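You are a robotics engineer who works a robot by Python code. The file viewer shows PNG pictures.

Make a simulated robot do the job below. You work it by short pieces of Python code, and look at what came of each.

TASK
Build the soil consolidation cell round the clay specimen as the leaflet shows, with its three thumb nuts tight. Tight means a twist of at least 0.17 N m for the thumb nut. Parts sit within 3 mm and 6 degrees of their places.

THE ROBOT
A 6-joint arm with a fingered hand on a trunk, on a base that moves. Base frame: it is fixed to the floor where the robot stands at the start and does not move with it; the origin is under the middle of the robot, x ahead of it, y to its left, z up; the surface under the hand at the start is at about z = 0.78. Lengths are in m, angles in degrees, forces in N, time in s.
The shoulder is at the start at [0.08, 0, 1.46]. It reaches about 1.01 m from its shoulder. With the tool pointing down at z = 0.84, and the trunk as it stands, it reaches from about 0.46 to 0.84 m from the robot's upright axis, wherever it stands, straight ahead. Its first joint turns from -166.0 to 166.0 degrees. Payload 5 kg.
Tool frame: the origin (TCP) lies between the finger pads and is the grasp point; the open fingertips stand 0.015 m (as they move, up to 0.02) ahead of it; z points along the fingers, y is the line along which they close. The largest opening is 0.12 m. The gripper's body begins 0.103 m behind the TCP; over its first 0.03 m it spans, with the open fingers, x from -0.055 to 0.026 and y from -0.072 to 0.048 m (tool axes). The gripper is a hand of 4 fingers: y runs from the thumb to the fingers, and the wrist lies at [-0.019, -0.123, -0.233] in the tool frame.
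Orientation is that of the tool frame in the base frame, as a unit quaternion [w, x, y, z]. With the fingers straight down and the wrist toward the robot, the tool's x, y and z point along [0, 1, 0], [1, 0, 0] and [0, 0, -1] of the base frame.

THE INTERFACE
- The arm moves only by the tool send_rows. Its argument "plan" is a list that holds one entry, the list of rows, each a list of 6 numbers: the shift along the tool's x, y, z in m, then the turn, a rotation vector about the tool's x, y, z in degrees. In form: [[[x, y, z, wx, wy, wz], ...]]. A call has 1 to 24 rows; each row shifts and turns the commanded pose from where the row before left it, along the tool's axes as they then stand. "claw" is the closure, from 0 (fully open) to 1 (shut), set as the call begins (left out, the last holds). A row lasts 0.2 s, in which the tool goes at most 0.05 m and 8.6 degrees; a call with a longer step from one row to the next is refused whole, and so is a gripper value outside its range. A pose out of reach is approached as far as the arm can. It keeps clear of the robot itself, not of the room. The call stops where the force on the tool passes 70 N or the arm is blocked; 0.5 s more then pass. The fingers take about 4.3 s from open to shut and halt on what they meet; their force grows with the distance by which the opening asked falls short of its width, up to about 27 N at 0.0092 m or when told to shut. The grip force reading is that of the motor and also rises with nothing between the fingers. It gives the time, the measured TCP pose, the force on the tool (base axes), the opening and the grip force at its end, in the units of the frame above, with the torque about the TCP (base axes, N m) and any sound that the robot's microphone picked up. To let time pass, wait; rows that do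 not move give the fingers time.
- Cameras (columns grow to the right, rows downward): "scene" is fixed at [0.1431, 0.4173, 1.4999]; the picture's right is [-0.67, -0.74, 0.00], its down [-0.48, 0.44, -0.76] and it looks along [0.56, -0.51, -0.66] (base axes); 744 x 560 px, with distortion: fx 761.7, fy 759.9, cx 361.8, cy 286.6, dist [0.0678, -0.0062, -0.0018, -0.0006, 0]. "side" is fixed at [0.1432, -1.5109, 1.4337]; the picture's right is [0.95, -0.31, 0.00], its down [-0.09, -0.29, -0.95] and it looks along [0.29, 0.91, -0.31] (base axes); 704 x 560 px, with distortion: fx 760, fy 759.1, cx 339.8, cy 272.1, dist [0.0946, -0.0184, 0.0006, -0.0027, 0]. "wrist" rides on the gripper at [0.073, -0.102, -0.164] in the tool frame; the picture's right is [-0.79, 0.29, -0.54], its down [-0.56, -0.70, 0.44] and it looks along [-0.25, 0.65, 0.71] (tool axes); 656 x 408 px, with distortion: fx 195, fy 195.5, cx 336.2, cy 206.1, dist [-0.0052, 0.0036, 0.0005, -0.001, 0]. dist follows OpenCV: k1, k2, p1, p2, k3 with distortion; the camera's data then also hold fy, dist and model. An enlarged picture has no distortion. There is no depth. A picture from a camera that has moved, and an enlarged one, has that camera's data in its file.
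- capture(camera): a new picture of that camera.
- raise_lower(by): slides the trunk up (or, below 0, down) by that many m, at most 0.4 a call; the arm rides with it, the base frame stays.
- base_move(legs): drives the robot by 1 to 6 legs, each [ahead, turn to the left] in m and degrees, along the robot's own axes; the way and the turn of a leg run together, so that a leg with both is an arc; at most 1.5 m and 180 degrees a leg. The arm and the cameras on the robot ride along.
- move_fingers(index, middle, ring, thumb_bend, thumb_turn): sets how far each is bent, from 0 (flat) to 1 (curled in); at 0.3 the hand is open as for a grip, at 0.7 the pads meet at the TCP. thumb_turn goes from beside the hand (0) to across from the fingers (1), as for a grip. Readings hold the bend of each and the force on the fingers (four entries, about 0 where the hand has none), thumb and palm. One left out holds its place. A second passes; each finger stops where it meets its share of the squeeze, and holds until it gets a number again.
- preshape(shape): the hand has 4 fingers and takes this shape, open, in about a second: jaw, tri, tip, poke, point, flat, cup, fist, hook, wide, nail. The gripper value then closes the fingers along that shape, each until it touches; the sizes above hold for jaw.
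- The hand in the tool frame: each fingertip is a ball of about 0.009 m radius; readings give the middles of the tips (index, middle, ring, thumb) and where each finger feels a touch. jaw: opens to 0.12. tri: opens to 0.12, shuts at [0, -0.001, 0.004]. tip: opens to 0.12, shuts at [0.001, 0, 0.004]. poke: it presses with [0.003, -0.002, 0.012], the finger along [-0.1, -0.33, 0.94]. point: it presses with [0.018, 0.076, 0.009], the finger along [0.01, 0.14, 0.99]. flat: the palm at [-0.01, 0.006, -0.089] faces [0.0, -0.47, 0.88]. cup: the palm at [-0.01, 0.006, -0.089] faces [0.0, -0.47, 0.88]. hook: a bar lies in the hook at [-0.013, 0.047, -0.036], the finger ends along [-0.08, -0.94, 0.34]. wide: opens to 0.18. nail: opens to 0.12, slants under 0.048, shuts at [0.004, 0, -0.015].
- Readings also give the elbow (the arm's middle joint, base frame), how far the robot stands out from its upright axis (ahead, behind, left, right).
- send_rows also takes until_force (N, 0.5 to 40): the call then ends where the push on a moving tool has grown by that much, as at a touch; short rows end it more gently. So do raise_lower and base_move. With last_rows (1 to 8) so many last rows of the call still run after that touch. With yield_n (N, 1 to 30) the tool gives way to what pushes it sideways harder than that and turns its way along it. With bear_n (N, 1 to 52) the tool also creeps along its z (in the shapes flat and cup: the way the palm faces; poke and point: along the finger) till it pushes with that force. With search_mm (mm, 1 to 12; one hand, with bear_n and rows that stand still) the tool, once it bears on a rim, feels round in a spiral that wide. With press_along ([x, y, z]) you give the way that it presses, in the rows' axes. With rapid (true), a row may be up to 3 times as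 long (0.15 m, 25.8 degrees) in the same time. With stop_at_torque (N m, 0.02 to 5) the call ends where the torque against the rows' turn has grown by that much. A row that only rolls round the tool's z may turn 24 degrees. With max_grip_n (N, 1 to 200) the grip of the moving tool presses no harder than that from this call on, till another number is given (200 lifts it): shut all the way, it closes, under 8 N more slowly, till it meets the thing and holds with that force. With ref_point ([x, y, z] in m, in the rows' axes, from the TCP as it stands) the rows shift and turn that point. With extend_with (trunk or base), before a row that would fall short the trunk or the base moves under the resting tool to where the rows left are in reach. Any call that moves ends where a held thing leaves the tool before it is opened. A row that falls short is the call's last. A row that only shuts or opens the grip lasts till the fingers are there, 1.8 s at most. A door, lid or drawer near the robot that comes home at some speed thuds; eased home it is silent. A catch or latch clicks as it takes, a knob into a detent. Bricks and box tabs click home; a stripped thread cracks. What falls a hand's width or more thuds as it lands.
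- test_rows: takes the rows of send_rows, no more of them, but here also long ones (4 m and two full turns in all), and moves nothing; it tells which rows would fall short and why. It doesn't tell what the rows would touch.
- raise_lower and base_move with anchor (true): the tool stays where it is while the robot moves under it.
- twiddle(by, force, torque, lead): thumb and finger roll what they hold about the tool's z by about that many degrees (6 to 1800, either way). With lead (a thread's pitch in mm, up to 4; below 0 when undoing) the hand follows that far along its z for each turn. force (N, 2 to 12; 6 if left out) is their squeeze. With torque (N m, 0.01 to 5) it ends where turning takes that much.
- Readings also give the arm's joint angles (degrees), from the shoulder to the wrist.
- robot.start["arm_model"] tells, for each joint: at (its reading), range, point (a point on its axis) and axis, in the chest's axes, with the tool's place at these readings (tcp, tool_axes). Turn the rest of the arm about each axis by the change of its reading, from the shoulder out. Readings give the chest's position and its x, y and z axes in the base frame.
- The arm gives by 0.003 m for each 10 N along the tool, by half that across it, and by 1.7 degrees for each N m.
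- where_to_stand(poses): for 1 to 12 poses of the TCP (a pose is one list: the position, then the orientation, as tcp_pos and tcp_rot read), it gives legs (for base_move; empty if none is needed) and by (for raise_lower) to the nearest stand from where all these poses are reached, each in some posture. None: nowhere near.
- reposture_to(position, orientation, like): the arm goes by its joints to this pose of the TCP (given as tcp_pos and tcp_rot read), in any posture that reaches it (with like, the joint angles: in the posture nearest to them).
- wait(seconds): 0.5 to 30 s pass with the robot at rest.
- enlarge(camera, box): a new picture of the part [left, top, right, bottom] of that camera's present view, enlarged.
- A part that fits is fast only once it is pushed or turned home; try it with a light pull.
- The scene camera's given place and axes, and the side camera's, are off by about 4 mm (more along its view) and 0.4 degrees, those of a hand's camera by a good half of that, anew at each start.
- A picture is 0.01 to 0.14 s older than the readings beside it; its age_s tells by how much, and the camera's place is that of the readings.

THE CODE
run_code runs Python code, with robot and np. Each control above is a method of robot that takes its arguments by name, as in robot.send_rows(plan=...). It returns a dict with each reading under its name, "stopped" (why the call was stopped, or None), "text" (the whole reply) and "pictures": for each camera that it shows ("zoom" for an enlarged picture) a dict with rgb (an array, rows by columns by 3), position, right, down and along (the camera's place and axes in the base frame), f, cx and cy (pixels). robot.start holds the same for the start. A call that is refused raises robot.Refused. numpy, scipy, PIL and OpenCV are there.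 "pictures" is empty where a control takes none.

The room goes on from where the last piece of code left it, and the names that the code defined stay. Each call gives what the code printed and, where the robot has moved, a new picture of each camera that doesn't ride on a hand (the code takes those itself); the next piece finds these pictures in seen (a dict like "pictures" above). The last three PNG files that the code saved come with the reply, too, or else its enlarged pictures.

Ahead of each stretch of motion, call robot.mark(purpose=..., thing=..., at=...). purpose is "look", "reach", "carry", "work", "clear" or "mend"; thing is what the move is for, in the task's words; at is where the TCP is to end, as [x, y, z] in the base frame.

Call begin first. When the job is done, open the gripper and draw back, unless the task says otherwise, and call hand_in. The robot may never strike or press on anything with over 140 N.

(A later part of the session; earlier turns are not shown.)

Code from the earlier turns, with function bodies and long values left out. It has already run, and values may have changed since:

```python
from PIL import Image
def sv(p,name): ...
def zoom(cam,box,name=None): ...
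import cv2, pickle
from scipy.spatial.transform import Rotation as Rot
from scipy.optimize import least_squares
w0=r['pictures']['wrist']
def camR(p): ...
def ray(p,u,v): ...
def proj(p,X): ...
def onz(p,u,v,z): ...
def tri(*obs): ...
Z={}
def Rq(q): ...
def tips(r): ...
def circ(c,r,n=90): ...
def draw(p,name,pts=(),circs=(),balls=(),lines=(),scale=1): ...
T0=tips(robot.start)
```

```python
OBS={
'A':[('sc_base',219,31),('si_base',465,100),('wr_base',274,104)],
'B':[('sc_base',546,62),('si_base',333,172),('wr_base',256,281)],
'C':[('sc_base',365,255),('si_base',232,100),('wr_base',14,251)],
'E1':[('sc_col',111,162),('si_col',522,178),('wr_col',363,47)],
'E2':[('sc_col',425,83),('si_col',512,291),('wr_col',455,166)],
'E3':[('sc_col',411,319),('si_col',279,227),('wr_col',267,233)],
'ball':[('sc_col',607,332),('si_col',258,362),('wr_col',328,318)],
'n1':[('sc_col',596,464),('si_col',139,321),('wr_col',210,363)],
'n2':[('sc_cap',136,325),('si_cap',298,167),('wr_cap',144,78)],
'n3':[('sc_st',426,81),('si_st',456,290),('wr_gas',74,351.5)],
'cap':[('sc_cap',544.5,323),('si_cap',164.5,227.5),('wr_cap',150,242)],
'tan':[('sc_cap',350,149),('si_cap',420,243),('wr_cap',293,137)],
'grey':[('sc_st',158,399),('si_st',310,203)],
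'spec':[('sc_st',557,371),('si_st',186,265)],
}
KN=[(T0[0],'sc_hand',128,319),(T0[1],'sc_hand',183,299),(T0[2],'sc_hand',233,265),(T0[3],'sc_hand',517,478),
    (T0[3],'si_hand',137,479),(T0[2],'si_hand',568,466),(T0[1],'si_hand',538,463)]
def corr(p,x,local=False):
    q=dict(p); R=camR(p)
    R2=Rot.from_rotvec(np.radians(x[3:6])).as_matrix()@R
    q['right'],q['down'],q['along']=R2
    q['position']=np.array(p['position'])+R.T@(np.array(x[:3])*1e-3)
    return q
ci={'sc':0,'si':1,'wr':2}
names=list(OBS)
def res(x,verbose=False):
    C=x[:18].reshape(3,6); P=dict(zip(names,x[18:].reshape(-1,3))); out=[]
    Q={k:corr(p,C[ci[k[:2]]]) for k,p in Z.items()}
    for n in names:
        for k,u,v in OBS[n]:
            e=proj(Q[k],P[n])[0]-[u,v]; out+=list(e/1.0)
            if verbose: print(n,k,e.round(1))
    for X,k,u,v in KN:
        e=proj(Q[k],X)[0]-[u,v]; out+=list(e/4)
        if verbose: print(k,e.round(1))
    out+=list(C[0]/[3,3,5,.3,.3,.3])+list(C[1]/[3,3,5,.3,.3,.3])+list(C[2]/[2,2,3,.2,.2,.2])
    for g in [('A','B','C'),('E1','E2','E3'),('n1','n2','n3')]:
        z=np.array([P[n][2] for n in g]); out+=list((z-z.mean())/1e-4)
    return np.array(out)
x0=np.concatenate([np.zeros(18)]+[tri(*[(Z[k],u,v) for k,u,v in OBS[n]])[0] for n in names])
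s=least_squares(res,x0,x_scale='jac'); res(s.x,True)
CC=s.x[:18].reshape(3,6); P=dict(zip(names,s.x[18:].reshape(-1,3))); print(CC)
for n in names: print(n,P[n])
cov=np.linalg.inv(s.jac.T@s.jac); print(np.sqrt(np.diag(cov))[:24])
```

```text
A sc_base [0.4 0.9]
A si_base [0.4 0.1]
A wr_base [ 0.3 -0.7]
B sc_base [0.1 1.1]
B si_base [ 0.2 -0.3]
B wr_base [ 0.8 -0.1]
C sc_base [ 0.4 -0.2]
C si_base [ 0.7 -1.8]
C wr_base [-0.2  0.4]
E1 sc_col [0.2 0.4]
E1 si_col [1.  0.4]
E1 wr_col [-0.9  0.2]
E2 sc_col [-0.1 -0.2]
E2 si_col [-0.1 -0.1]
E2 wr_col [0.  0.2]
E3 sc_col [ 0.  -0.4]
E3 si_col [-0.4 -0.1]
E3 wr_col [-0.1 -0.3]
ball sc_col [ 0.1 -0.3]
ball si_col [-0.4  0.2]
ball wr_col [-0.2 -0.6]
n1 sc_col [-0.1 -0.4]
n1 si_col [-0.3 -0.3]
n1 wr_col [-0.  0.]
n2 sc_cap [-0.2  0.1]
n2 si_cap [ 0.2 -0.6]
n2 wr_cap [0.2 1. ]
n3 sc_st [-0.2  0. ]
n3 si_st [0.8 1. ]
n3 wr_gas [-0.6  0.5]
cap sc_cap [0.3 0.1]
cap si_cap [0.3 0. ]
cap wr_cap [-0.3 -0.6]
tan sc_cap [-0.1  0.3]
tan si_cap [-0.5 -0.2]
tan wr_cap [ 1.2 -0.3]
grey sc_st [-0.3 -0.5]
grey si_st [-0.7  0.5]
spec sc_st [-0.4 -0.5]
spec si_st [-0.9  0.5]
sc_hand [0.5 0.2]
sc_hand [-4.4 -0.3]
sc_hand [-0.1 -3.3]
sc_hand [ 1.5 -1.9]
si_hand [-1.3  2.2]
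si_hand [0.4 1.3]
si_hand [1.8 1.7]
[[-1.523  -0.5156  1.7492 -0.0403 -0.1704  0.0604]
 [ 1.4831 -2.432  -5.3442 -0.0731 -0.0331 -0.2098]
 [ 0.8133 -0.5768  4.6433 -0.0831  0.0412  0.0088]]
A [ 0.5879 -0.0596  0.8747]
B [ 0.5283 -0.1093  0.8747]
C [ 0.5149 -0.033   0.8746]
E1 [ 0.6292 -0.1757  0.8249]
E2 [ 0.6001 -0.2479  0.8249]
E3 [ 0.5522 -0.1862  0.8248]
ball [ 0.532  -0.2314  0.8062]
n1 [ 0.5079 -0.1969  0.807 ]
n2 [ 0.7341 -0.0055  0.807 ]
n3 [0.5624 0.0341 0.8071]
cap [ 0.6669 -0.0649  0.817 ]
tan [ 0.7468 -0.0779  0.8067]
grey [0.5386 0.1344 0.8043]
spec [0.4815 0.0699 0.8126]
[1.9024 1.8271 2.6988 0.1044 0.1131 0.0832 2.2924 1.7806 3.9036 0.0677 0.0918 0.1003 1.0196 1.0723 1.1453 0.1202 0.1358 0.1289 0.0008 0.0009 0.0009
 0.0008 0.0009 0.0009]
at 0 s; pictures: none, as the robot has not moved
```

```python
def C_(k): return corr(Z[k],CC[ci[k[:2]]])
def zc(cam,box,name=None):
    return corr(zoom(cam,box,name),CC[ci[cam[:2]]])
def rad(k,u,v,c):  # radius of a point at height of c
    X=onz(C_(k) if isinstance(k,str) else k,u,v,c[2]); return np.linalg.norm((X-c)[:2])
def zat(k,u,v,c,r,near=True): # z of a point on a cylinder
    o,d=ray(C_(k) if isinstance(k,str) else k,u,v); a=d[:2]@d[:2]; b=2*d[:2]@(o-c)[:2]; cc=(o-c)[:2]@(o-c)[:2]-r*r
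    t=(-b+(-1 if near else 1)*np.sqrt(b*b-4*a*cc))/(2*a); return (o+t*d)[2]
BC=(P['A']+P['B']+P['C'])/3; KC=(P['E1']+P['E2']+P['E3'])/3
print('base',BC,[ (np.linalg.norm(P[n]-BC).round(4),np.degrees(np.arctan2(*(P[n]-BC)[1::-1])).round(1)) for n in 'ABC'])
print('collar',KC,[ (np.linalg.norm(P[n]-KC).round(4),np.degrees(np.arctan2(*(P[n]-KC)[1::-1])).round(1)) for n in ['E1','E2','E3']])
r=rad('sc_st',34,405,P['grey']);print('grey',r,rad('sc_st',283,395,P['grey']),zat('sc_st',160,534,P['grey'],r), zat('si_st',310,261,P['grey'],r))
r=rad('sc_st',432,370,P['spec']);print('spec',r,rad('sc_st',682,373,P['spec']),rad('sc_st',442,370,P['spec']),zat('sc_st',555,529,P['spec'],r),zat('si_st',186,353,P['spec'],r))
r=rad('sc_cap',242,152,P['tan']);print('tan',r,rad('sc_cap',459,150,P['tan']),zat('sc_cap',350,262,P['tan'],r))
r=rad('sc_cap',80,326,P['n2']);print('nut',r,rad('sc_cap',194,324,P['n2']),zat('sc_cap',137,397,P['n2'],r),rad('sc_cap',121,325,P['n2']),zat('si_col',139,372,P['n1'],r))
r=rad('sc_cap',489,323,P['cap']);zz=zat('sc_cap',544,400,P['cap'],r);print('cap boss',r,zz,'hole',rad('sc_cap',517,323,P['cap']))
c2=np.array([*P['cap'][:2],zz]); r=rad('sc_cap',414,368,c2);print('cap',r,rad('sc_cap',675,368,c2),zat('sc_cap',544,457,c2,r),zat('sc_cap',544,482,c2,r),zat('sc_cap',544,495,c2,r))
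r=rad('sc_col',457,200,KC);print('collar',r,rad('sc_col',174,180,KC),'in',rad('sc_col',195,180,KC),rad('sc_col',201,185,KC),zat('si_col',438,381,KC,r),'ear r',rad('sc_col',66,162,P['E1']),zat('sc_col',411,377,P['E3'],0.009))
print('ball r',np.linalg.norm(P['ball']-C_('sc_col')['position'])*36.5/Z['sc_col']['f'], 'holder',zat('si_col',258,423,P['ball'],0.0105),zat('si_col',258,397,P['ball'],0.0105))
for n,u,v in [('A',212,185),('B',527,215),('C',353,409)]: print('stud base',zat('sc_base',u,v,P[n],0.0029))
for n,u,v in [('A',217,75),('B',542,106),('C',362,300)]: print('thread end',zat('sc_base',u,v,P[n],0.0029))
```

```text
base [ 0.5437 -0.0673  0.8747] [(np.float64(0.0449), np.float64(9.8)), (np.float64(0.0447), np.float64(-110.2)), (np.float64(0.0448), np.float64(130.0))]
collar [ 0.5939 -0.2033  0.8249] [(np.float64(0.0448), np.float64(37.9)), (np.float64(0.045), np.float64(-82.1)), (np.float64(0.045), np.float64(157.7))]
grey 0.02666243151575224 0.02709341811732217 0.7936646121792744 0.7937988508324234
spec 0.02681057969282412 0.026961590710075718 0.024658880183758253 0.7937709392863482 0.7931156900438666
tan 0.024543050880310988 0.024848281515083583 0.7944733915724013
nut 0.012145408185803485 0.012672544794725628 0.7970465781615858 0.0032286717492144798 0.7970831706278182
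cap boss 0.012009248683026738 0.8056623356938404 hole 0.0059869621442690014
cap 0.02835592791278442 0.02828397388379266 0.8048940931967644 0.7973116598618091 0.7933380135650975
collar 0.030838646921211216 0.030910030231174068 in 0.026301056343170846 0.025080508977406105 0.7932260114668185 ear r 0.00996270120969016 0.8163003210091014
ball r 0.008143292184317748 holder 0.7929000858424773 0.8007046305283787
stud base 0.8250983269287072
stud base 0.8256236866732154
stud base 0.8252723416787874
thread end 0.8631067098435409
thread end 0.8632569563901081
thread end 0.8627950197329541
at 0 s; pictures: none, as the robot has not moved
```

```python
def fitc(obs,x0,fix=None):
    # obs: list of (pic,[(u,v),..]); x0=(x,y,z,r)
    x0=np.array(x0,float); free=[i for i in range(4) if not fix or i not in fix]
    def f(y):
        x=x0.copy(); x[free]=y; out=[]
        for k,L in obs:
            p=C_(k) if isinstance(k,str) else k
            U=proj(p,circ(x[:3],x[3],1500))
            for uv in L:
                d=U-uv; i=np.argmin((d**2).sum(1)); t=U[(i+1)%1499]-U[i-1 if i else -2]; t/=np.linalg.norm(t); out.append(d[i,0]*t[1]-d[i,1]*t[0])
        return np.array(out)
    s=least_squares(f,x0[free],x_scale=1e-3,diff_step=1e-5); x=x0.copy(); x[free]=s.x
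    return x,np.abs(s.fun).max()
g,e=fitc([('sc_gas',[(93,285),(630,240),(385,65),(340,476),(200,439),(540,400)]),('si_gas',[(142,247),(552,247),(347,177),(347,318)])],[0.67,0.1,0.805,0.07]);print('gasket out',g,e)
gi,e=fitc([('sc_gas',[(126,285),(597,245),(380,86),(340,449)]),('si_gas',[(167,246),(527,247),(347,185),(347,309)])],[0.67,0.1,0.805,0.06]);print('gasket in',gi,e)
print('gasket bottom',zat('si_gas',347,332,g[:3],g[3]))
for n,s_,d_ in [('d1 end',(651,170),(352,347)),('d2 end',(462,56),(537,308)),('d1 far',(259,532),(153,210))]: print(n,tri((C_('sc_gas'),*s_),(C_('si_gas'),*d_)))
print(onz(C_('sc_gas'),63,392,0.8005))
b0=np.array([*BC[:2],0.8253])
print('rim',fitc([('sc_base',[(236,255),(493,258),(365,349)]),('si_st',[(384,354),(588,354),(486,317),(500,391)])],[*b0,0.03]))
print('top step',fitc([('sc_base',[(122,265),(370,447),(606,280)]),('si_base',[(171,262),(522,265),(346,331),(380,200)])],[*b0,0.06]))
print('top step out',fitc([('sc_base',[(112,270),(370,462),(614,285)]),('si_base',[(163,275),(530,275),(346,341)])],[*b0,0.06]))
print('low step',fitc([('sc_base',[(54,305),(370,540),(668,320)]),('si_base',[(122,312),(572,310),(346,394)])],[*b0[:2],0.81,0.075]))
print('low step z',zat('si_base',346,371,b0,0.0605))
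Z['sc_cyl']=zoom('scene',[340,205,475,312],'a.png')
Z['si_cyl']=zoom('side',[362,305,462,385],'b.png')
Z['si_nut']=zoom('side',[297,355,337,387],'c.png')
```

```text
gasket out [0.6704 0.1152 0.8061 0.0694] 3.845013638227594
gasket in [0.6702 0.1156 0.8057 0.0613] 0.8098372076185064
gasket bottom 0.8009693779558013
d1 end (array([0.6467, 0.0373, 0.8004]), [np.float64(0.00014485551295456852), np.float64(0.0001448555129545792)])
d2 end (array([0.7151, 0.0495, 0.8011]), [np.float64(0.0002501464966522611), np.float64(0.0002501464966523998)])
d1 far (array([0.6207, 0.1836, 0.8006]), [np.float64(0.00025398235668660347), np.float64(0.0002539823566868572)])
[0.6895 0.1957 0.8005]
rim (array([ 0.5437, -0.0675,  0.8271,  0.0309]), np.float64(1.4414126254552273))
top step (array([ 0.5437, -0.0673,  0.825 ,  0.0583]), np.float64(0.91237264600829))
top step out (array([ 0.5439, -0.0673,  0.8225,  0.0608]), np.float64(1.0712898753155622))
low step (array([ 0.544 , -0.0678,  0.8109,  0.0748]), np.float64(0.7164950375125966))
low step z 0.812298497431724
at 0 s; pictures: a.png, b.png, c.png
```

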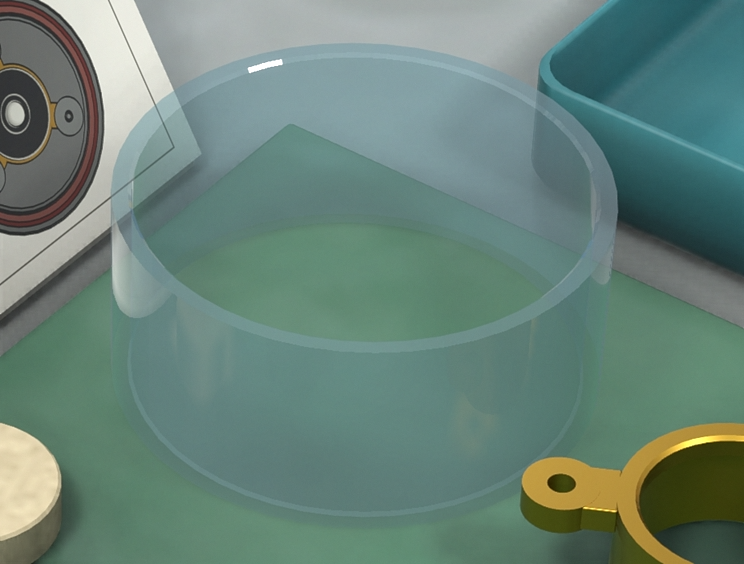

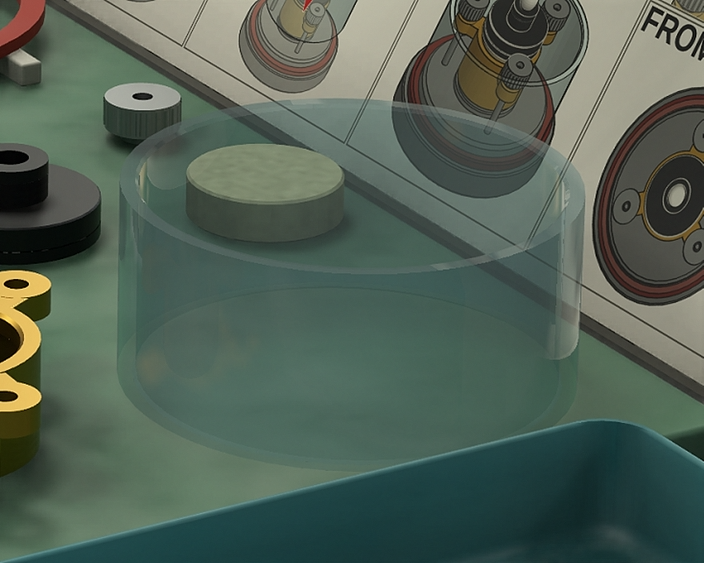

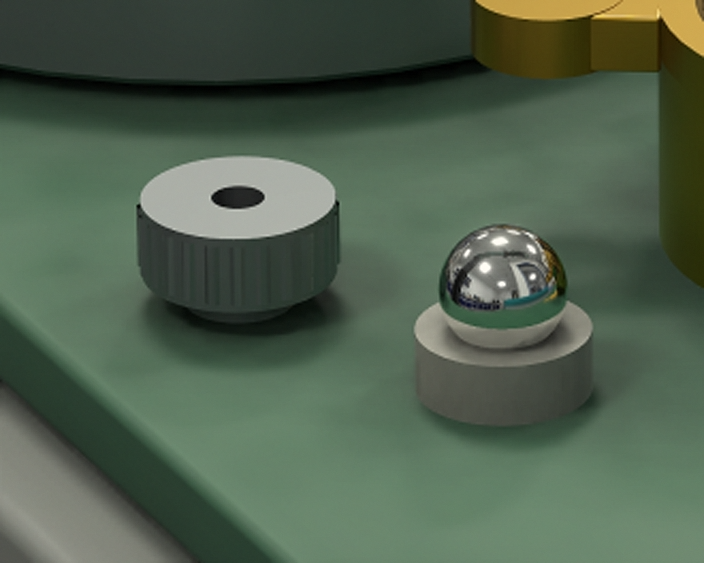

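```python
cy,e=fitc([('sc_cyl',[(111,195),(618,200),(362,43),(375,352)]),('si_cyl',[(119,183),(586,187),(352,98),(360,274)]),('wr_cap',[(343,268),(607,262),(472,141),(472,394)])],[0.72,-0.19,0.855,0.066]);print('cyl out',cy,e)
cyi,e=fitc([('sc_cyl',[(132,195),(597,200),(375,341)]),('si_cyl',[(137,183),(568,187),(360,268)])],[0.72,-0.19,0.855,0.06]);print('cyl in',cyi,e)
print('bottom',zat('si_cyl',340,471,cy[:3],cy[3]))
Z['sc_0']=robot.start['pictures']['scene'];Z['si_0']=robot.start['pictures']['side'];Z['wr_0']=w0
print('leaf TR',tri((C_('sc_0'),293,48),(C_('si_0'),531,230),(C_('wr_0'),357,131)))
print('leaf TL',tri((C_('sc_0'),33,174),(C_('si_0'),415,197)))
print('leaf BR',tri((C_('sc_0'),375,238),(C_('si_0'),465,364),(C_('wr_0'),292,233)))
print('leaf BL',onz(C_('sc_0'),167,399,0.786),onz(C_('wr_0'),87,149,0.786))
print('tray',tri((C_('sc_0'),440,220),(C_('si_0'),450,365)),tri((C_('sc_0'),602,289),(C_('si_0'),330,396)))
print('mat',[onz(C_('sc_0'),u,v,0.7935) for u,v in [(154,421),(581,316),(393,230)]])
print([m for m in dir(robot) if not m.startswith('_')])
```

```text
cyl out [ 0.7238 -0.1981  0.8529  0.0669] 1.612897300243447
cyl in [ 0.7237 -0.1981  0.8524  0.0616] 1.0231516929692637
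bottom 0.7930131192255769
leaf TR (array([ 0.973 , -0.2101,  1.0458]), [np.float64(0.0011098530021960162), np.float64(0.0006553075136217846), np.float64(0.0013090384427714662)])
leaf TL (array([0.9002, 0.2   , 1.0412]), [np.float64(0.005804618906680052), np.float64(0.005804618906679993)])
leaf BR (array([ 0.8284, -0.2362,  0.7819]), [np.float64(0.0024453865297941716), np.float64(0.0017555920947887017), np.float64(0.0040176433033256645)])
leaf BL [0.7556 0.1763 0.786 ] [0.7557 0.1726 0.786 ]
tray (array([ 0.7571, -0.3058,  0.8192]), [np.float64(0.0005101962201112616), np.float64(0.0005101962201112449)]) (array([ 0.5012, -0.3525,  0.8172]), [np.float64(7.260835254022574e-05), np.float64(7.260835254041741e-05)])
mat [array([0.7302, 0.2077, 0.7935]), array([ 0.5003, -0.3113,  0.7935]), array([ 0.8104, -0.2599,  0.7935])]
['Refused', 'start']
at 0 s; pictures: none, as the robot has not moved
```

```python
ZM=0.7935
P['gas']=np.array([0.6703,0.1155,0.8059]); P['cyl']=np.array([0.7238,-0.1981,0.8529])
def Ryaw(psi,tx=0,ty=0):
    a=np.radians(psi); R=np.array([[-np.sin(a),np.cos(a),0],[np.cos(a),np.sin(a),0],[0,0,-1.]]).T
    return R@Rot.from_rotvec(np.radians([tx,ty,0])).as_matrix()
def quat(R):
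    q=Rot.from_matrix(R).as_quat(); return [q[3],q[0],q[1],q[2]]
last=robot.start; LOG=[]
def pose(r=None):
    r=r or last; return np.array(r['tcp_pos'],float),Rq(r['tcp_rot'])
def yaw_of(R): return np.degrees(np.arctan2(R[1,1],R[0,1]))
def show(r,full=False):
    global last
    last=r; LOG.append({k:v for k,v in r.items() if k!='pictures'})
    p,R=pose(r)
    if full: print(r['text']); return r
    print('t',r['clock'],'stop:',r['stopped'],'| p',p,'yaw %.1f'%yaw_of(R),'zax',R[:,2],'F',r['wrist_force'],'T',r['ft_torque'],'open',r['opening'],'gf',r['gripper_force'],'ff',r['finger forces'])
    ex={k:v for k,v in r.items() if k not in robot.start}
    if ex: print('   ',ex)
    return r
def rows_from(poses,p=None,R=None):
    if p is None: p,R=pose()
    rows=[]
    for p2,R2 in poses:
        rows.append([float(v) for v in list(R.T@(p2-p))+list(np.degrees(Rot.from_matrix(R.T@R2).as_rotvec()))]); p,R=p2,R2
    return rows
def path(wps,step=0.035,astep=7.0,blend=0.03,p=None,R=None,endstep=0.006,startstep=0.008,acc=0.008):
    # wps: list of (pos, R or yaw or None); corners are rounded, speed eased
    if p is None: p,R=pose()
    Ps=[p];Rs=[R]
    for q,o in wps:
        Ps.append(np.array(q,float)); Rs.append(Rs[-1] if o is None else (Ryaw(o) if np.isscalar(o) else o))
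    V=[np.r_[q,Rot.from_matrix(R.T@Q).as_rotvec()*180/np.pi*step/astep] for q,Q in zip(Ps,Rs)]
    ln=lambda d:np.maximum(np.linalg.norm(d[...,:3],axis=-1),np.linalg.norm(d[...,3:],axis=-1))
    pts=[V[0]]
    for i in range(1,len(V)-1):
        a,b,c=V[i-1],V[i],V[i+1]; la,lc=ln(a-b),ln(c-b); d=min(blend,la*0.5,lc*0.5)
        s_,e_=b+(a-b)*d/la,b+(c-b)*d/lc
        for t in np.linspace(0,1,15): pts.append((1-t)**2*s_+2*t*(1-t)*b+t*t*e_)
    pts.append(V[-1]); pts=np.array(pts); S=np.r_[0,np.cumsum(ln(np.diff(pts,axis=0)))]; L=S[-1]
    ss=np.linspace(0,L,2000); v=np.minimum(step,np.minimum(np.sqrt((startstep*.6)**2+2*acc*ss),np.sqrt((endstep*.4)**2+2*acc*(L-ss))))
    T=np.r_[0,np.cumsum(np.diff(ss)/(0.5*(v[1:]+v[:-1])))]; n=max(1,int(np.ceil(T[-1])))
    sk=np.interp(np.linspace(0,T[-1],n+1)[1:],T,ss); out=[]
    for s_ in sk:
        w=np.array([np.interp(s_,S,pts[:,j]) for j in range(6)])
        out.append((w[:3],R@Rot.from_rotvec(np.radians(w[3:]*astep/step)).as_matrix()))
    return out
def go(wps,still=0,test=False,pk={},**kw):
    rows=rows_from(path(wps,**pk))+[[0.]*6]*still
    if test: print(len(rows),robot.test_rows(plan=[rows[:24]])['text']); return
    assert len(rows)<=24,len(rows)
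    return show(robot.send_rows(plan=[rows],**kw))
AM=robot.start['arm_model']
def fk(q,chest=np.array([0.0005,-0.0001,1.4603])):
    R=np.eye(3);t=np.zeros(3);J=[]
    for i in range(7):
        pt=np.array(AM['point'][i]); J.append(R@pt+t+chest)
        if i==2: continue
        Ri=Rot.from_rotvec(np.array(AM['axis'][i])*np.radians(q[i]-AM['at'][i])).as_matrix()
        t=t+R@(pt-Ri@pt); R=R@Ri
    return R@np.array(AM['tcp'])+t+chest,R@np.array(AM['tool_axes']).T,np.array(J)
def ik(p,R,q0=None,chest=np.array([0.0005,-0.0001,1.4603])):
    q0=np.array(last['joint angles'] if q0 is None else q0,float); idx=[0,1,3,4,5,6]
    def f(y):
        q=q0.copy();q[idx]=y;a,b,_=fk(q,chest); return np.r_[(a-p)*10,Rot.from_matrix(b.T@R).as_rotvec()]
    s=least_squares(f,q0[idx]); q=q0.copy(); q[idx]=s.x; return q.round(0),round(float(np.abs(s.fun).max()),3),fk(q,chest)[2][3]
for n,p_ in [('grey',P['grey']),('spec',P['spec']),('base',np.r_[BC[:2],0.84]),('collar',KC),('n1',P['n1']),('n2',P['n2']),('tan',P['tan']),('gas',P['gas']),('cyl',P['cyl'])]:
    for y in [-80,-50,-20,0,20,40,70,100]: print(n,y,*ik(p_,Ryaw(y)))
```

```text
grey -80 [ -31.   16.    0.   74.  -35. -102.  107.] 0.0 [0.2074 0.0767 1.0793]
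grey -50 [-31.   6.   0.  87. -37. -87.  81.] 0.0 [0.1511 0.042  1.0598]
grey -20 [-25.  -1.   0.  95. -27. -68.  50.] 0.0 [0.1073 0.0127 1.0525]
grey 0 [-19.  -4.   0.  98. -13. -59.  22.] 0.0 [0.0924 0.0041 1.0517]
grey 20 [-12.  -3.   0.  97.   6. -57.  -9.] 0.0 [0.0954 0.0032 1.0517]
grey 40 [ -6.  -0.   0.  94.  22. -64. -38.] 0.0 [0.1172 0.004  1.0531]
grey 70 [ -2.   8.   0.  85.  35. -79. -71.] 0.0 [0.1738 0.0027 1.0623]
grey 100 [ -2.  18.   0.  71.  37. -94. -97.] 0.0 [0.2405 0.0054 1.0841]
spec -80 [ -27.    4.    0.   91.  -36. -104.  101.] 0.0 [0.1377 0.0298 1.0566]
spec -50 [-26.  -5.   0. 101. -36. -86.  76.] 0.0 [0.0809 0.0002 1.0515]
spec -20 [-19. -12.   0. 107. -24. -67.  43.] 0.0 [ 0.0352 -0.0152  1.0542]
spec 0 [-10. -14.   0. 109.  -7. -58.  12.] 0.0 [ 0.0222 -0.0106  1.0558]
spec 20 [ -2. -12.   0. 107.  12. -60. -21.] 0.0 [ 0.0309 -0.0016  1.0545]
spec 40 [  4.  -8.   0. 104.  27. -69. -48.] 0.0 [0.0588 0.0016 1.052 ]
spec 70 [  8.   0.   0.  95.  36. -87. -77.] 0.0 [ 0.119  -0.0053  1.0533]
spec 100 [   6.    9.    0.   84.   36. -102. -101.] 0.0 [ 0.1825 -0.011   1.0646]
base -80 [ -7.   6.   0.  92. -37. -95.  82.] 0.0 [0.1638 0.01   1.0602]
base -50 [ -2.  -1.   0. 101. -29. -77.  53.] 0.0 [0.1086 0.0011 1.0524]
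base -20 [  7.  -5.   0. 105.  -8. -64.  14.] 0.0 [ 0.0829 -0.0003  1.0515]
base 0 [ 14.  -4.   0. 104.   9. -64. -16.] 0.0 [ 0.09   -0.0024  1.0516]
base 20 [ 20.  -0.   0. 100.  24. -71. -42.] 0.0 [ 0.1136 -0.0119  1.053 ]
base 40 [ 23.   5.   0.  94.  33. -82. -63.] 0.0 [ 0.1473 -0.0282  1.058 ]
base 70 [ 23.  14.   0.  82.  37. -97. -89.] 0.0 [ 0.2059 -0.054   1.0749]
base 100 [  20.   23.    0.   69.   33. -109. -114.] 0.0 [ 0.2642 -0.0675  1.1014]
collar -80 [ 10.  14.   0.  79. -35. -81.  72.] 0.0 [ 0.2172 -0.0247  1.0758]
collar -50 [ 16.   8.   0.  88. -22. -65.  38.] 0.0 [ 0.1714 -0.0263  1.0626]
collar -20 [ 25.   7.   0.  89.   3. -59.  -5.] 0.0 [ 0.1608 -0.0368  1.0611]
collar 0 [ 30.  10.   0.  85.  19. -63. -34.] 0.0 [ 0.1739 -0.0533  1.0659]
collar 20 [ 33.  15.   0.  79.  30. -72. -57.] 0.0 [ 0.1989 -0.0771  1.0767]
collar 40 [ 35.  21.   0.  69.  36. -81. -77.] 0.0 [ 0.2321 -0.1044  1.0953]
collar 70 [  34.   33.    0.   49.   36.  -92. -105.] 0.0 [ 0.2939 -0.1418  1.1418]
collar 100 [  30.   52.    0.   12.   27.  -89. -137.] 0.013 [ 0.3799 -0.1733  1.2424]
n1 -80 [ 12.   2.   0.  92. -35. -81.  70.] 0.0 [ 0.1326 -0.0106  1.0549]
n1 -50 [ 19.  -4.   0.  98. -20. -63.  35.] 0.0 [ 0.0909 -0.0036  1.0516]
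n1 -20 [ 30.  -4.   0.  99.   7. -58. -11.] 0.0 [ 0.0884 -0.0045  1.0516]
n1 0 [ 35.  -1.   0.  95.  23. -65. -40.] 0.0 [ 0.1063 -0.0184  1.0527]
n1 20 [ 39.   4.   0.  90.  32. -75. -62.] 0.0 [ 0.1333 -0.0426  1.0571]
n1 40 [ 40.  10.   0.  82.  36. -86. -81.] 0.0 [ 0.1653 -0.0713  1.0668]
n1 70 [  38.   20.    0.   68.   35.  -99. -106.] 0.0 [ 0.2189 -0.1093  1.0915]
n1 100 [  34.   29.    0.   53.   27. -108. -131.] 0.0 [ 0.2732 -0.1295  1.1238]
n2 -80 [-10.  51.   0.  12. -40. -68. 108.] 0.003 [0.4138 0.0609 1.2316]
n2 -50 [ -8.  29.   0.  53. -34. -65.  68.] 0.0 [0.3118 0.0315 1.1247]
n2 -20 [ -2.  23.   0.  63. -17. -52.  28.] 0.0 [0.2756 0.0067 1.1011]
n2 0 [  3.  23.   0.  63.   2. -49.  -4.] 0.0 [ 0.275  -0.0091  1.1008]
n2 20 [  7.  26.   0.  58.  20. -52. -35.] 0.0 [ 0.2934 -0.0257  1.1122]
n2 40 [ 10.  33.   0.  47.  33. -58. -62.] 0.0 [ 0.33   -0.0433  1.1394]
n2 70 [  11.   51.    0.   12.   42.  -60. -101.] 0.055 [ 0.4142 -0.0651  1.2334]
n2 100 [   9.   52.    0.   12.   35.  -66. -123.] 0.189 [ 0.4212 -0.0549  1.2412]
tan -80 [ -4.  51.   0.  12. -41. -64. 103.] 0.014 [0.4187 0.0208 1.2316]
tan -50 [ -0.  31.   0.  50. -32. -60.  62.] 0.0 [0.3234 0.0016 1.1315]
tan -20 [  6.  26.   0.  59. -11. -49.  19.] 0.0 [ 0.2917 -0.021   1.1109]
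tan 0 [ 10.  27.   0.  57.   8. -48. -14.] 0.0 [ 0.2954 -0.0385  1.1147]
tan 20 [ 14.  31.   0.  49.  25. -51. -45.] 0.0 [ 0.3186 -0.059   1.1333]
tan 40 [ 16.  41.   0.  31.  37. -56. -73.] 0.0 [ 0.3657 -0.0838  1.1797]
tan 70 [  16.   51.    0.   12.   41.  -58. -106.] 0.135 [ 0.4083 -0.0961  1.2358]
tan 100 [  14.   53.    0.   12.   34.  -65. -127.] 0.244 [ 0.4164 -0.086   1.2437]
gas -80 [-23.  37.   0.  39. -36. -86. 109.] 0.0 [0.335  0.1081 1.1592]
gas -50 [-22.  23.   0.  62. -36. -76.  78.] 0.0 [0.264  0.073  1.1024]
gas -20 [-17.  16.   0.  74. -24. -61.  43.] 0.0 [0.2226 0.0424 1.0793]
gas 0 [-12.  14.   0.  76.  -9. -54.  14.] 0.0 [0.2142 0.0275 1.0749]
gas 20 [ -7.  15.   0.  75.  10. -54. -17.] 0.0 [0.2238 0.0165 1.0778]
gas 40 [ -2.  19.   0.  69.  25. -60. -45.] 0.0 [0.2505 0.0073 1.0886]
gas 70 [  1.  30.   0.  52.  37. -72. -79.] 0.0 [ 0.3158 -0.0027  1.126 ]
gas 100 [   0.   51.    0.   12.   38.  -73. -115.] 0.021 [ 0.4197 -0.0005  1.2321]
cyl -80 [  8.  37.   0.  48. -36. -75.  79.] 0.0 [ 0.3515 -0.0361  1.1564]
cyl -50 [ 12.  27.   0.  64. -25. -63.  44.] 0.0 [ 0.2966 -0.0458  1.1163]
cyl -20 [ 18.  25.   0.  68.  -1. -56.   2.] 0.0 [ 0.278  -0.066   1.1085]
cyl 0 [ 23.  28.   0.  63.  16. -57. -27.] 0.0 [ 0.2867 -0.0862  1.118 ]
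cyl 20 [ 26.  33.   0.  54.  29. -63. -54.] 0.0 [ 0.3111 -0.1115  1.1417]
cyl 40 [ 27.  43.   0.  35.  37. -67. -79.] 0.0 [ 0.3533 -0.1418  1.1908]
cyl 70 [  27.   55.    0.   12.   38.  -68. -111.] 0.12 [ 0.3993 -0.1608  1.2612]
cyl 100 [  24.   57.    0.   12.   30.  -74. -133.] 0.209 [ 0.4102 -0.1482  1.2693]
at 0 s; pictures: none, as the robot has not moved
```

```python
robot.mark(purpose='reach',thing='lower porous stone',at=[0.5386,0.1344,0.810])
r=show(robot.preshape(shape='tip'),True)
T=tips(r)
H={}
H['sc1']=zc('scene',[390,0,560,135]); H['si1']=zc('side',[340,145,465,245]); H['wr1']=zc('wrist',[250,170,450,350])
for k,n in [('sc1','a.png'),('si1','b.png'),('wr1','c.png')]: draw(H[k],n,balls=[(t,0.009) for t in T])
```

```text
clock: 0.9
tcp_pos: [0.6759, -0.2324, 1.0836]
tcp_rot: [0.0, 0.708, 0.707, -0.001]
wrist_force: [-0.4, -0.3, 0.2]
ft_torque: [-0.03, 0.03, 0.01]
opening: 0.1162
gripper_force: 0.1
shape: tip
bend: [0.32, 0.9, 0.94, 0.3, 0.97]
finger forces: [0.1, 0.0, 0.0, 0.0, 0.1, 0.1]
fingertips: [[-0.0004, 0.0644, 0.0058], [-0.0125, -0.0044, -0.0504], [-0.0324, -0.0077, -0.0629], [-0.0005, -0.0707, 0.0018]]
joint angles: [28.0, 31.7, 0.0, 97.2, 16.4, -95.0, -21.5]
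elbow: [0.3016, -0.1131, 1.1321]
trunk travel left (down, up): [-0.739, 0.101]
robot x, y, heading: [-0.0004, 0.001, -0.2]
stands out: [0.752, 0.296, 0.338, 0.338]
chest position: [0.0004, -0.0001, 1.4603]
chest axes: [[1.0, 0.0, 0.0], [0.0, 1.0, 0.0001], [0.0, -0.0001, 1.0]]
at 1 s; pictures: scene, side, a.png, b.png, c.png
```

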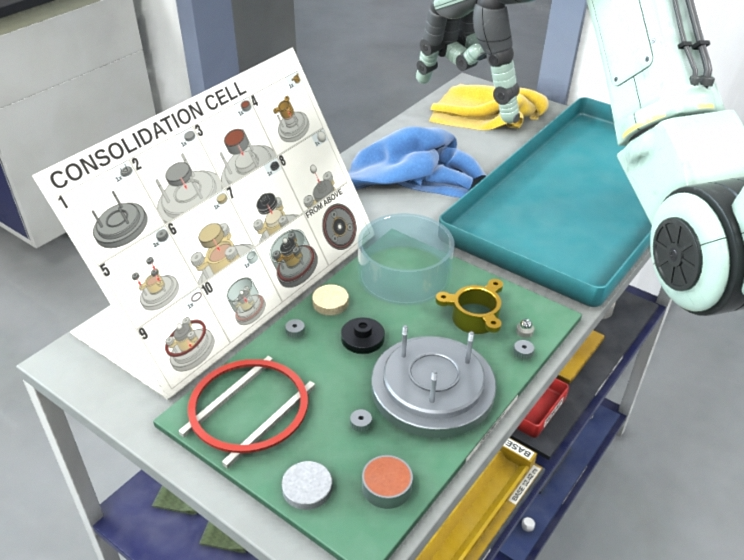

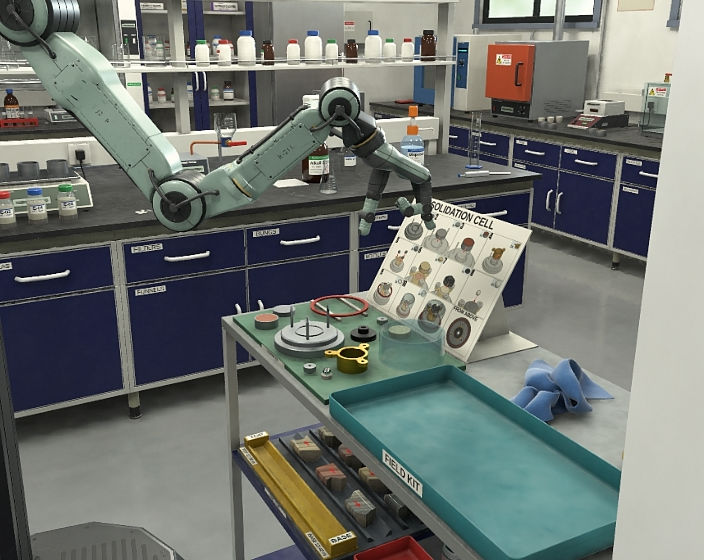

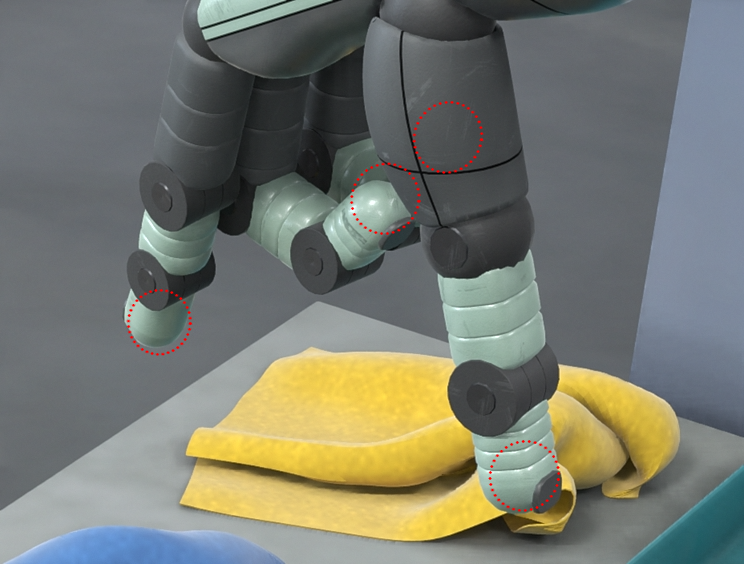

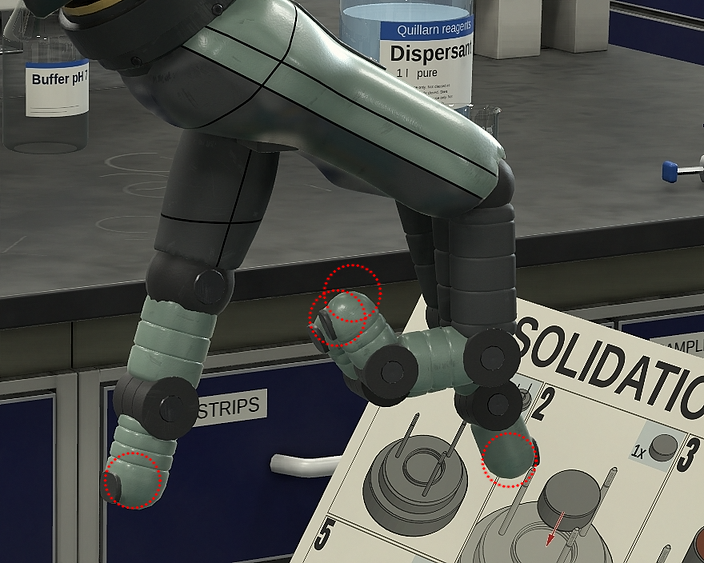

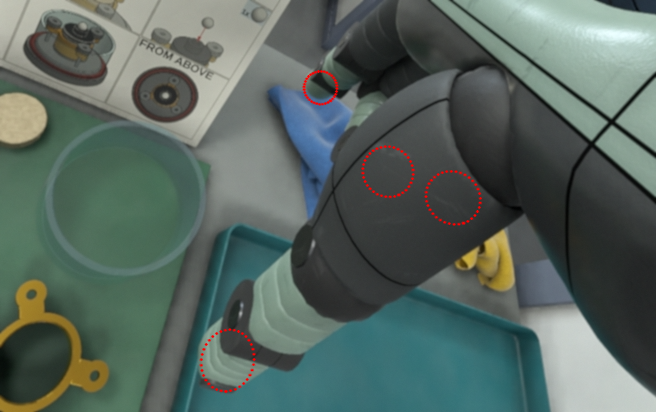

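```python
H['sc1']=zc('scene',[405,5,530,130]); H['si1']=zc('side',[345,155,450,240]); H['wr1']=zc('wrist',[250,170,450,350])
for k,n in [('sc1','a.png'),('si1','b.png')]: draw(H[k],n,balls=[(t,0.009) for t in T],scale=1.5)
```

```text
at 1 s; pictures: a.png, b.png
```

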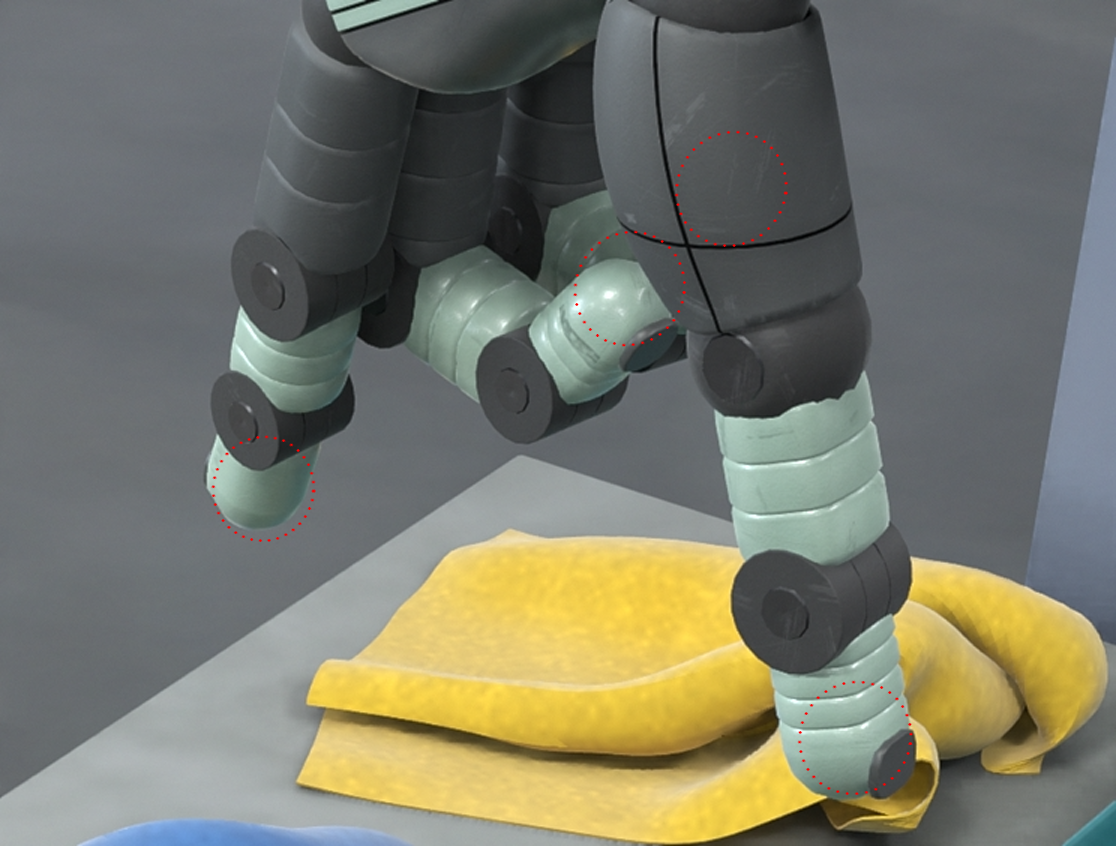

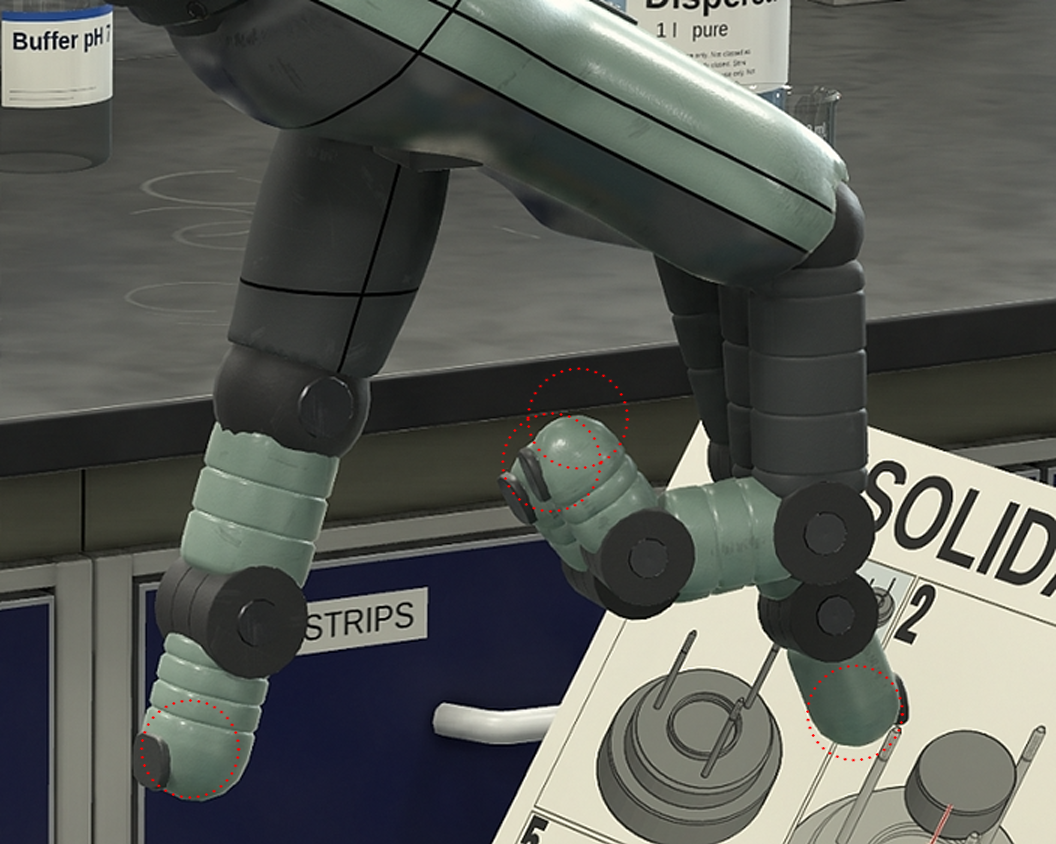

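```python
p,R=pose()
def capfit(us,ud):
    def f(x):
        return np.r_[proj(H['sc1'],p+R@[x[0],x[2],x[3]])[0]-np.array(us)/1.5,proj(H['si1'],p+R@[x[1],x[2],x[3]])[0]-np.array(ud)/1.5]
    return least_squares(f,np.zeros(4)).x
print('index DIP',capfit((244,421),(838,616)))
print('thumb IP',capfit((787,612),(258,622)))
print('thumb MCP',capfit((732,367),(325,403)))
def onx(pp,u,v,x):
    o,d=ray(pp,u,v);o=R.T@(o-p);d=R.T@d; return o+d*(x-o[0])/d[0]
print('ring PIP',onx(H['si1'],826/1.5,531/1.5,-0.046),'DIP',onx(H['si1'],648/1.5,556/1.5,-0.044))
print('mid DIP',onx(H['sc1'],513/1.5,388/1.5,-0.003),'idx PIP',[onx(H['sc1'],268/1.5,285/1.5,x) for x in (0.014,0.018)])
go([((0.60,0.0,0.96),-15),((0.5386,0.1344,0.90),-22),((0.5386,0.1344,0.835),-22)],test=True)
```

```text
index DIP [ 0.0271 -0.035   0.0444 -0.0225]
thumb IP [ 0.0422 -0.0763 -0.0854 -0.0408]
thumb MCP [ 0.0551 -0.0917 -0.0792 -0.0823]
ring PIP [-0.046   0.0363 -0.0416] DIP [-0.044  0.002 -0.039]
mid DIP [-0.003   0.0107 -0.0306] idx PIP [array([ 0.014 ,  0.0527, -0.0403]), array([ 0.018 ,  0.049 , -0.0426])]
18 every row is in reach
fingertips at the last pose, as now bent (base frame): [[0.598, 0.111, 0.831], [0.53, 0.125, 0.886], [0.518, 0.107, 0.899], [0.473, 0.161, 0.834]]
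at 1 s; pictures: scene, side
```

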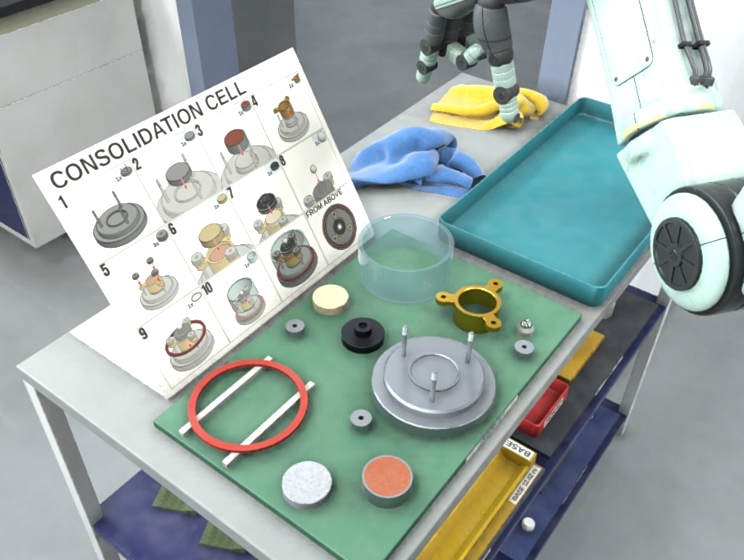

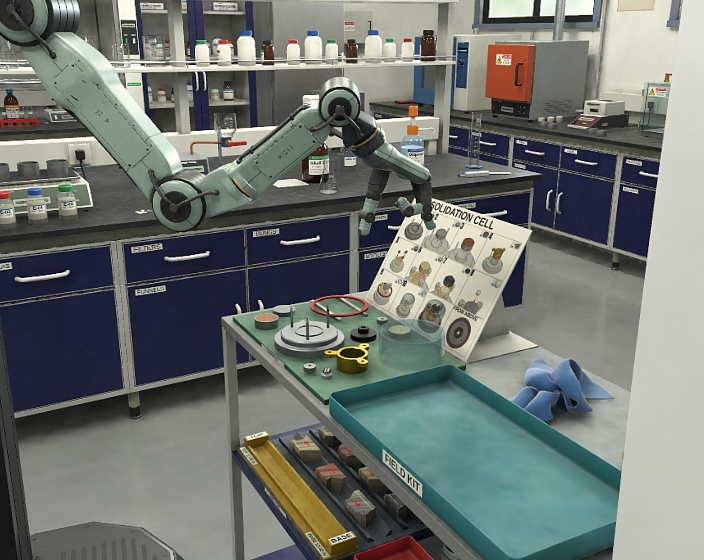

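```python
def tcp_for(X,R,off): return np.array(X,float)-R@np.array(off,float)
def pinch(r=None):
    r=r or last; f=np.array(r['fingertips']); return (f[0]+f[3])/2
Rg=Ryaw(12,0,-20); Rp=Ryaw(40,0,-20); off=[-0.0005,-0.002,0.008]
print(ik(tcp_for([*P['grey'][:2],0.803],Rg,off),Rg), ik(tcp_for([*BC[:2],0.835],Rp,off),Rp))
g=tcp_for([*P['grey'][:2],0.830],Rg,off)
r=go([(g+[0,0,0.09],Rg),(g,Rg)],claw=0.43,pk=dict(blend=0.07))
print(r['fingertips'],r['bend'],r['joint angles'],r['chest position'],g, list(r['pictures']))
def look(X,tag,half=(0.075,0.075,0.07),balls=True,circs=(),pts=(),cams=('scene','side','wrist')):
    out={}
    for cam,h,n in zip(('scene','side','wrist'),half,('a.png','b.png','c.png')):
        if cam not in cams: continue
        full=robot.capture(camera=cam)['pictures'][cam]
        u=proj(corr(full,CC[ci[cam[:2]]]),X)[0]; d=(np.array(X)-full['position'])@full['along']; w=full['f']*h/d
        Hh,Ww=full['rgb'].shape[:2]; hh=w*Hh/Ww
        box=[int(max(0,u[0]-w)),int(max(0,u[1]-hh)),int(min(Ww,u[0]+w)),int(min(Hh,u[1]+hh))]
        k=cam[:2]+'_'+tag; Z[k]=zoom(cam,box); RD[k]=LOG[-1]
        if cam=='wrist': Z['wr_full_'+tag]=full; RD['wr_full_'+tag]=LOG[-1]
        T=tips(last)
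        draw(C_(k),n,balls=[(T[0],0.009),(T[3],0.009)] if balls else (),circs=circs,pts=pts)
RD={}
look([*P['grey'][:2],0.825],'g1',circs=[(P['grey'],0.027)])
```

```text
(array([-28.,  -2.,   0.,  95., -29., -63.,  15.]), 0.0, array([0.1048, 0.0129, 1.0524])) (array([ 16.,  -5.,   0., 105.,  23., -64., -66.]), 0.0, array([ 0.0814, -0.0003,  1.0515]))
t 4.8 stop: None | p [0.5401 0.1385 0.8382] yaw 12.0 zax [ 0.0701 -0.3328 -0.9404] F [0.3, 0.3, 0.1] T [-0.05, 0.01, 0.02] open 0.0677 gf 0.0 ff [0.0, 0.1, 0.0, 0.1, 0.1, 0.1]
    {"joints allow a turn about the tool's z of": [120.0, -190.0]}
[[-0.0007, 0.0437, 0.0053], [-0.0125, -0.0037, -0.0549], [-0.0327, -0.0074, -0.0648], [0.0002, -0.0435, 0.0041]] [0.47, 0.93, 0.95, 0.48, 1.0] [-27.7, -1.5, 0.0, 100.1, -27.3, -67.2, 12.6] [0.0005, 0.0, 1.4603] [0.5399 0.138  0.8373] []
at 5 s; pictures: scene, side, a.png, b.png, c.png
```

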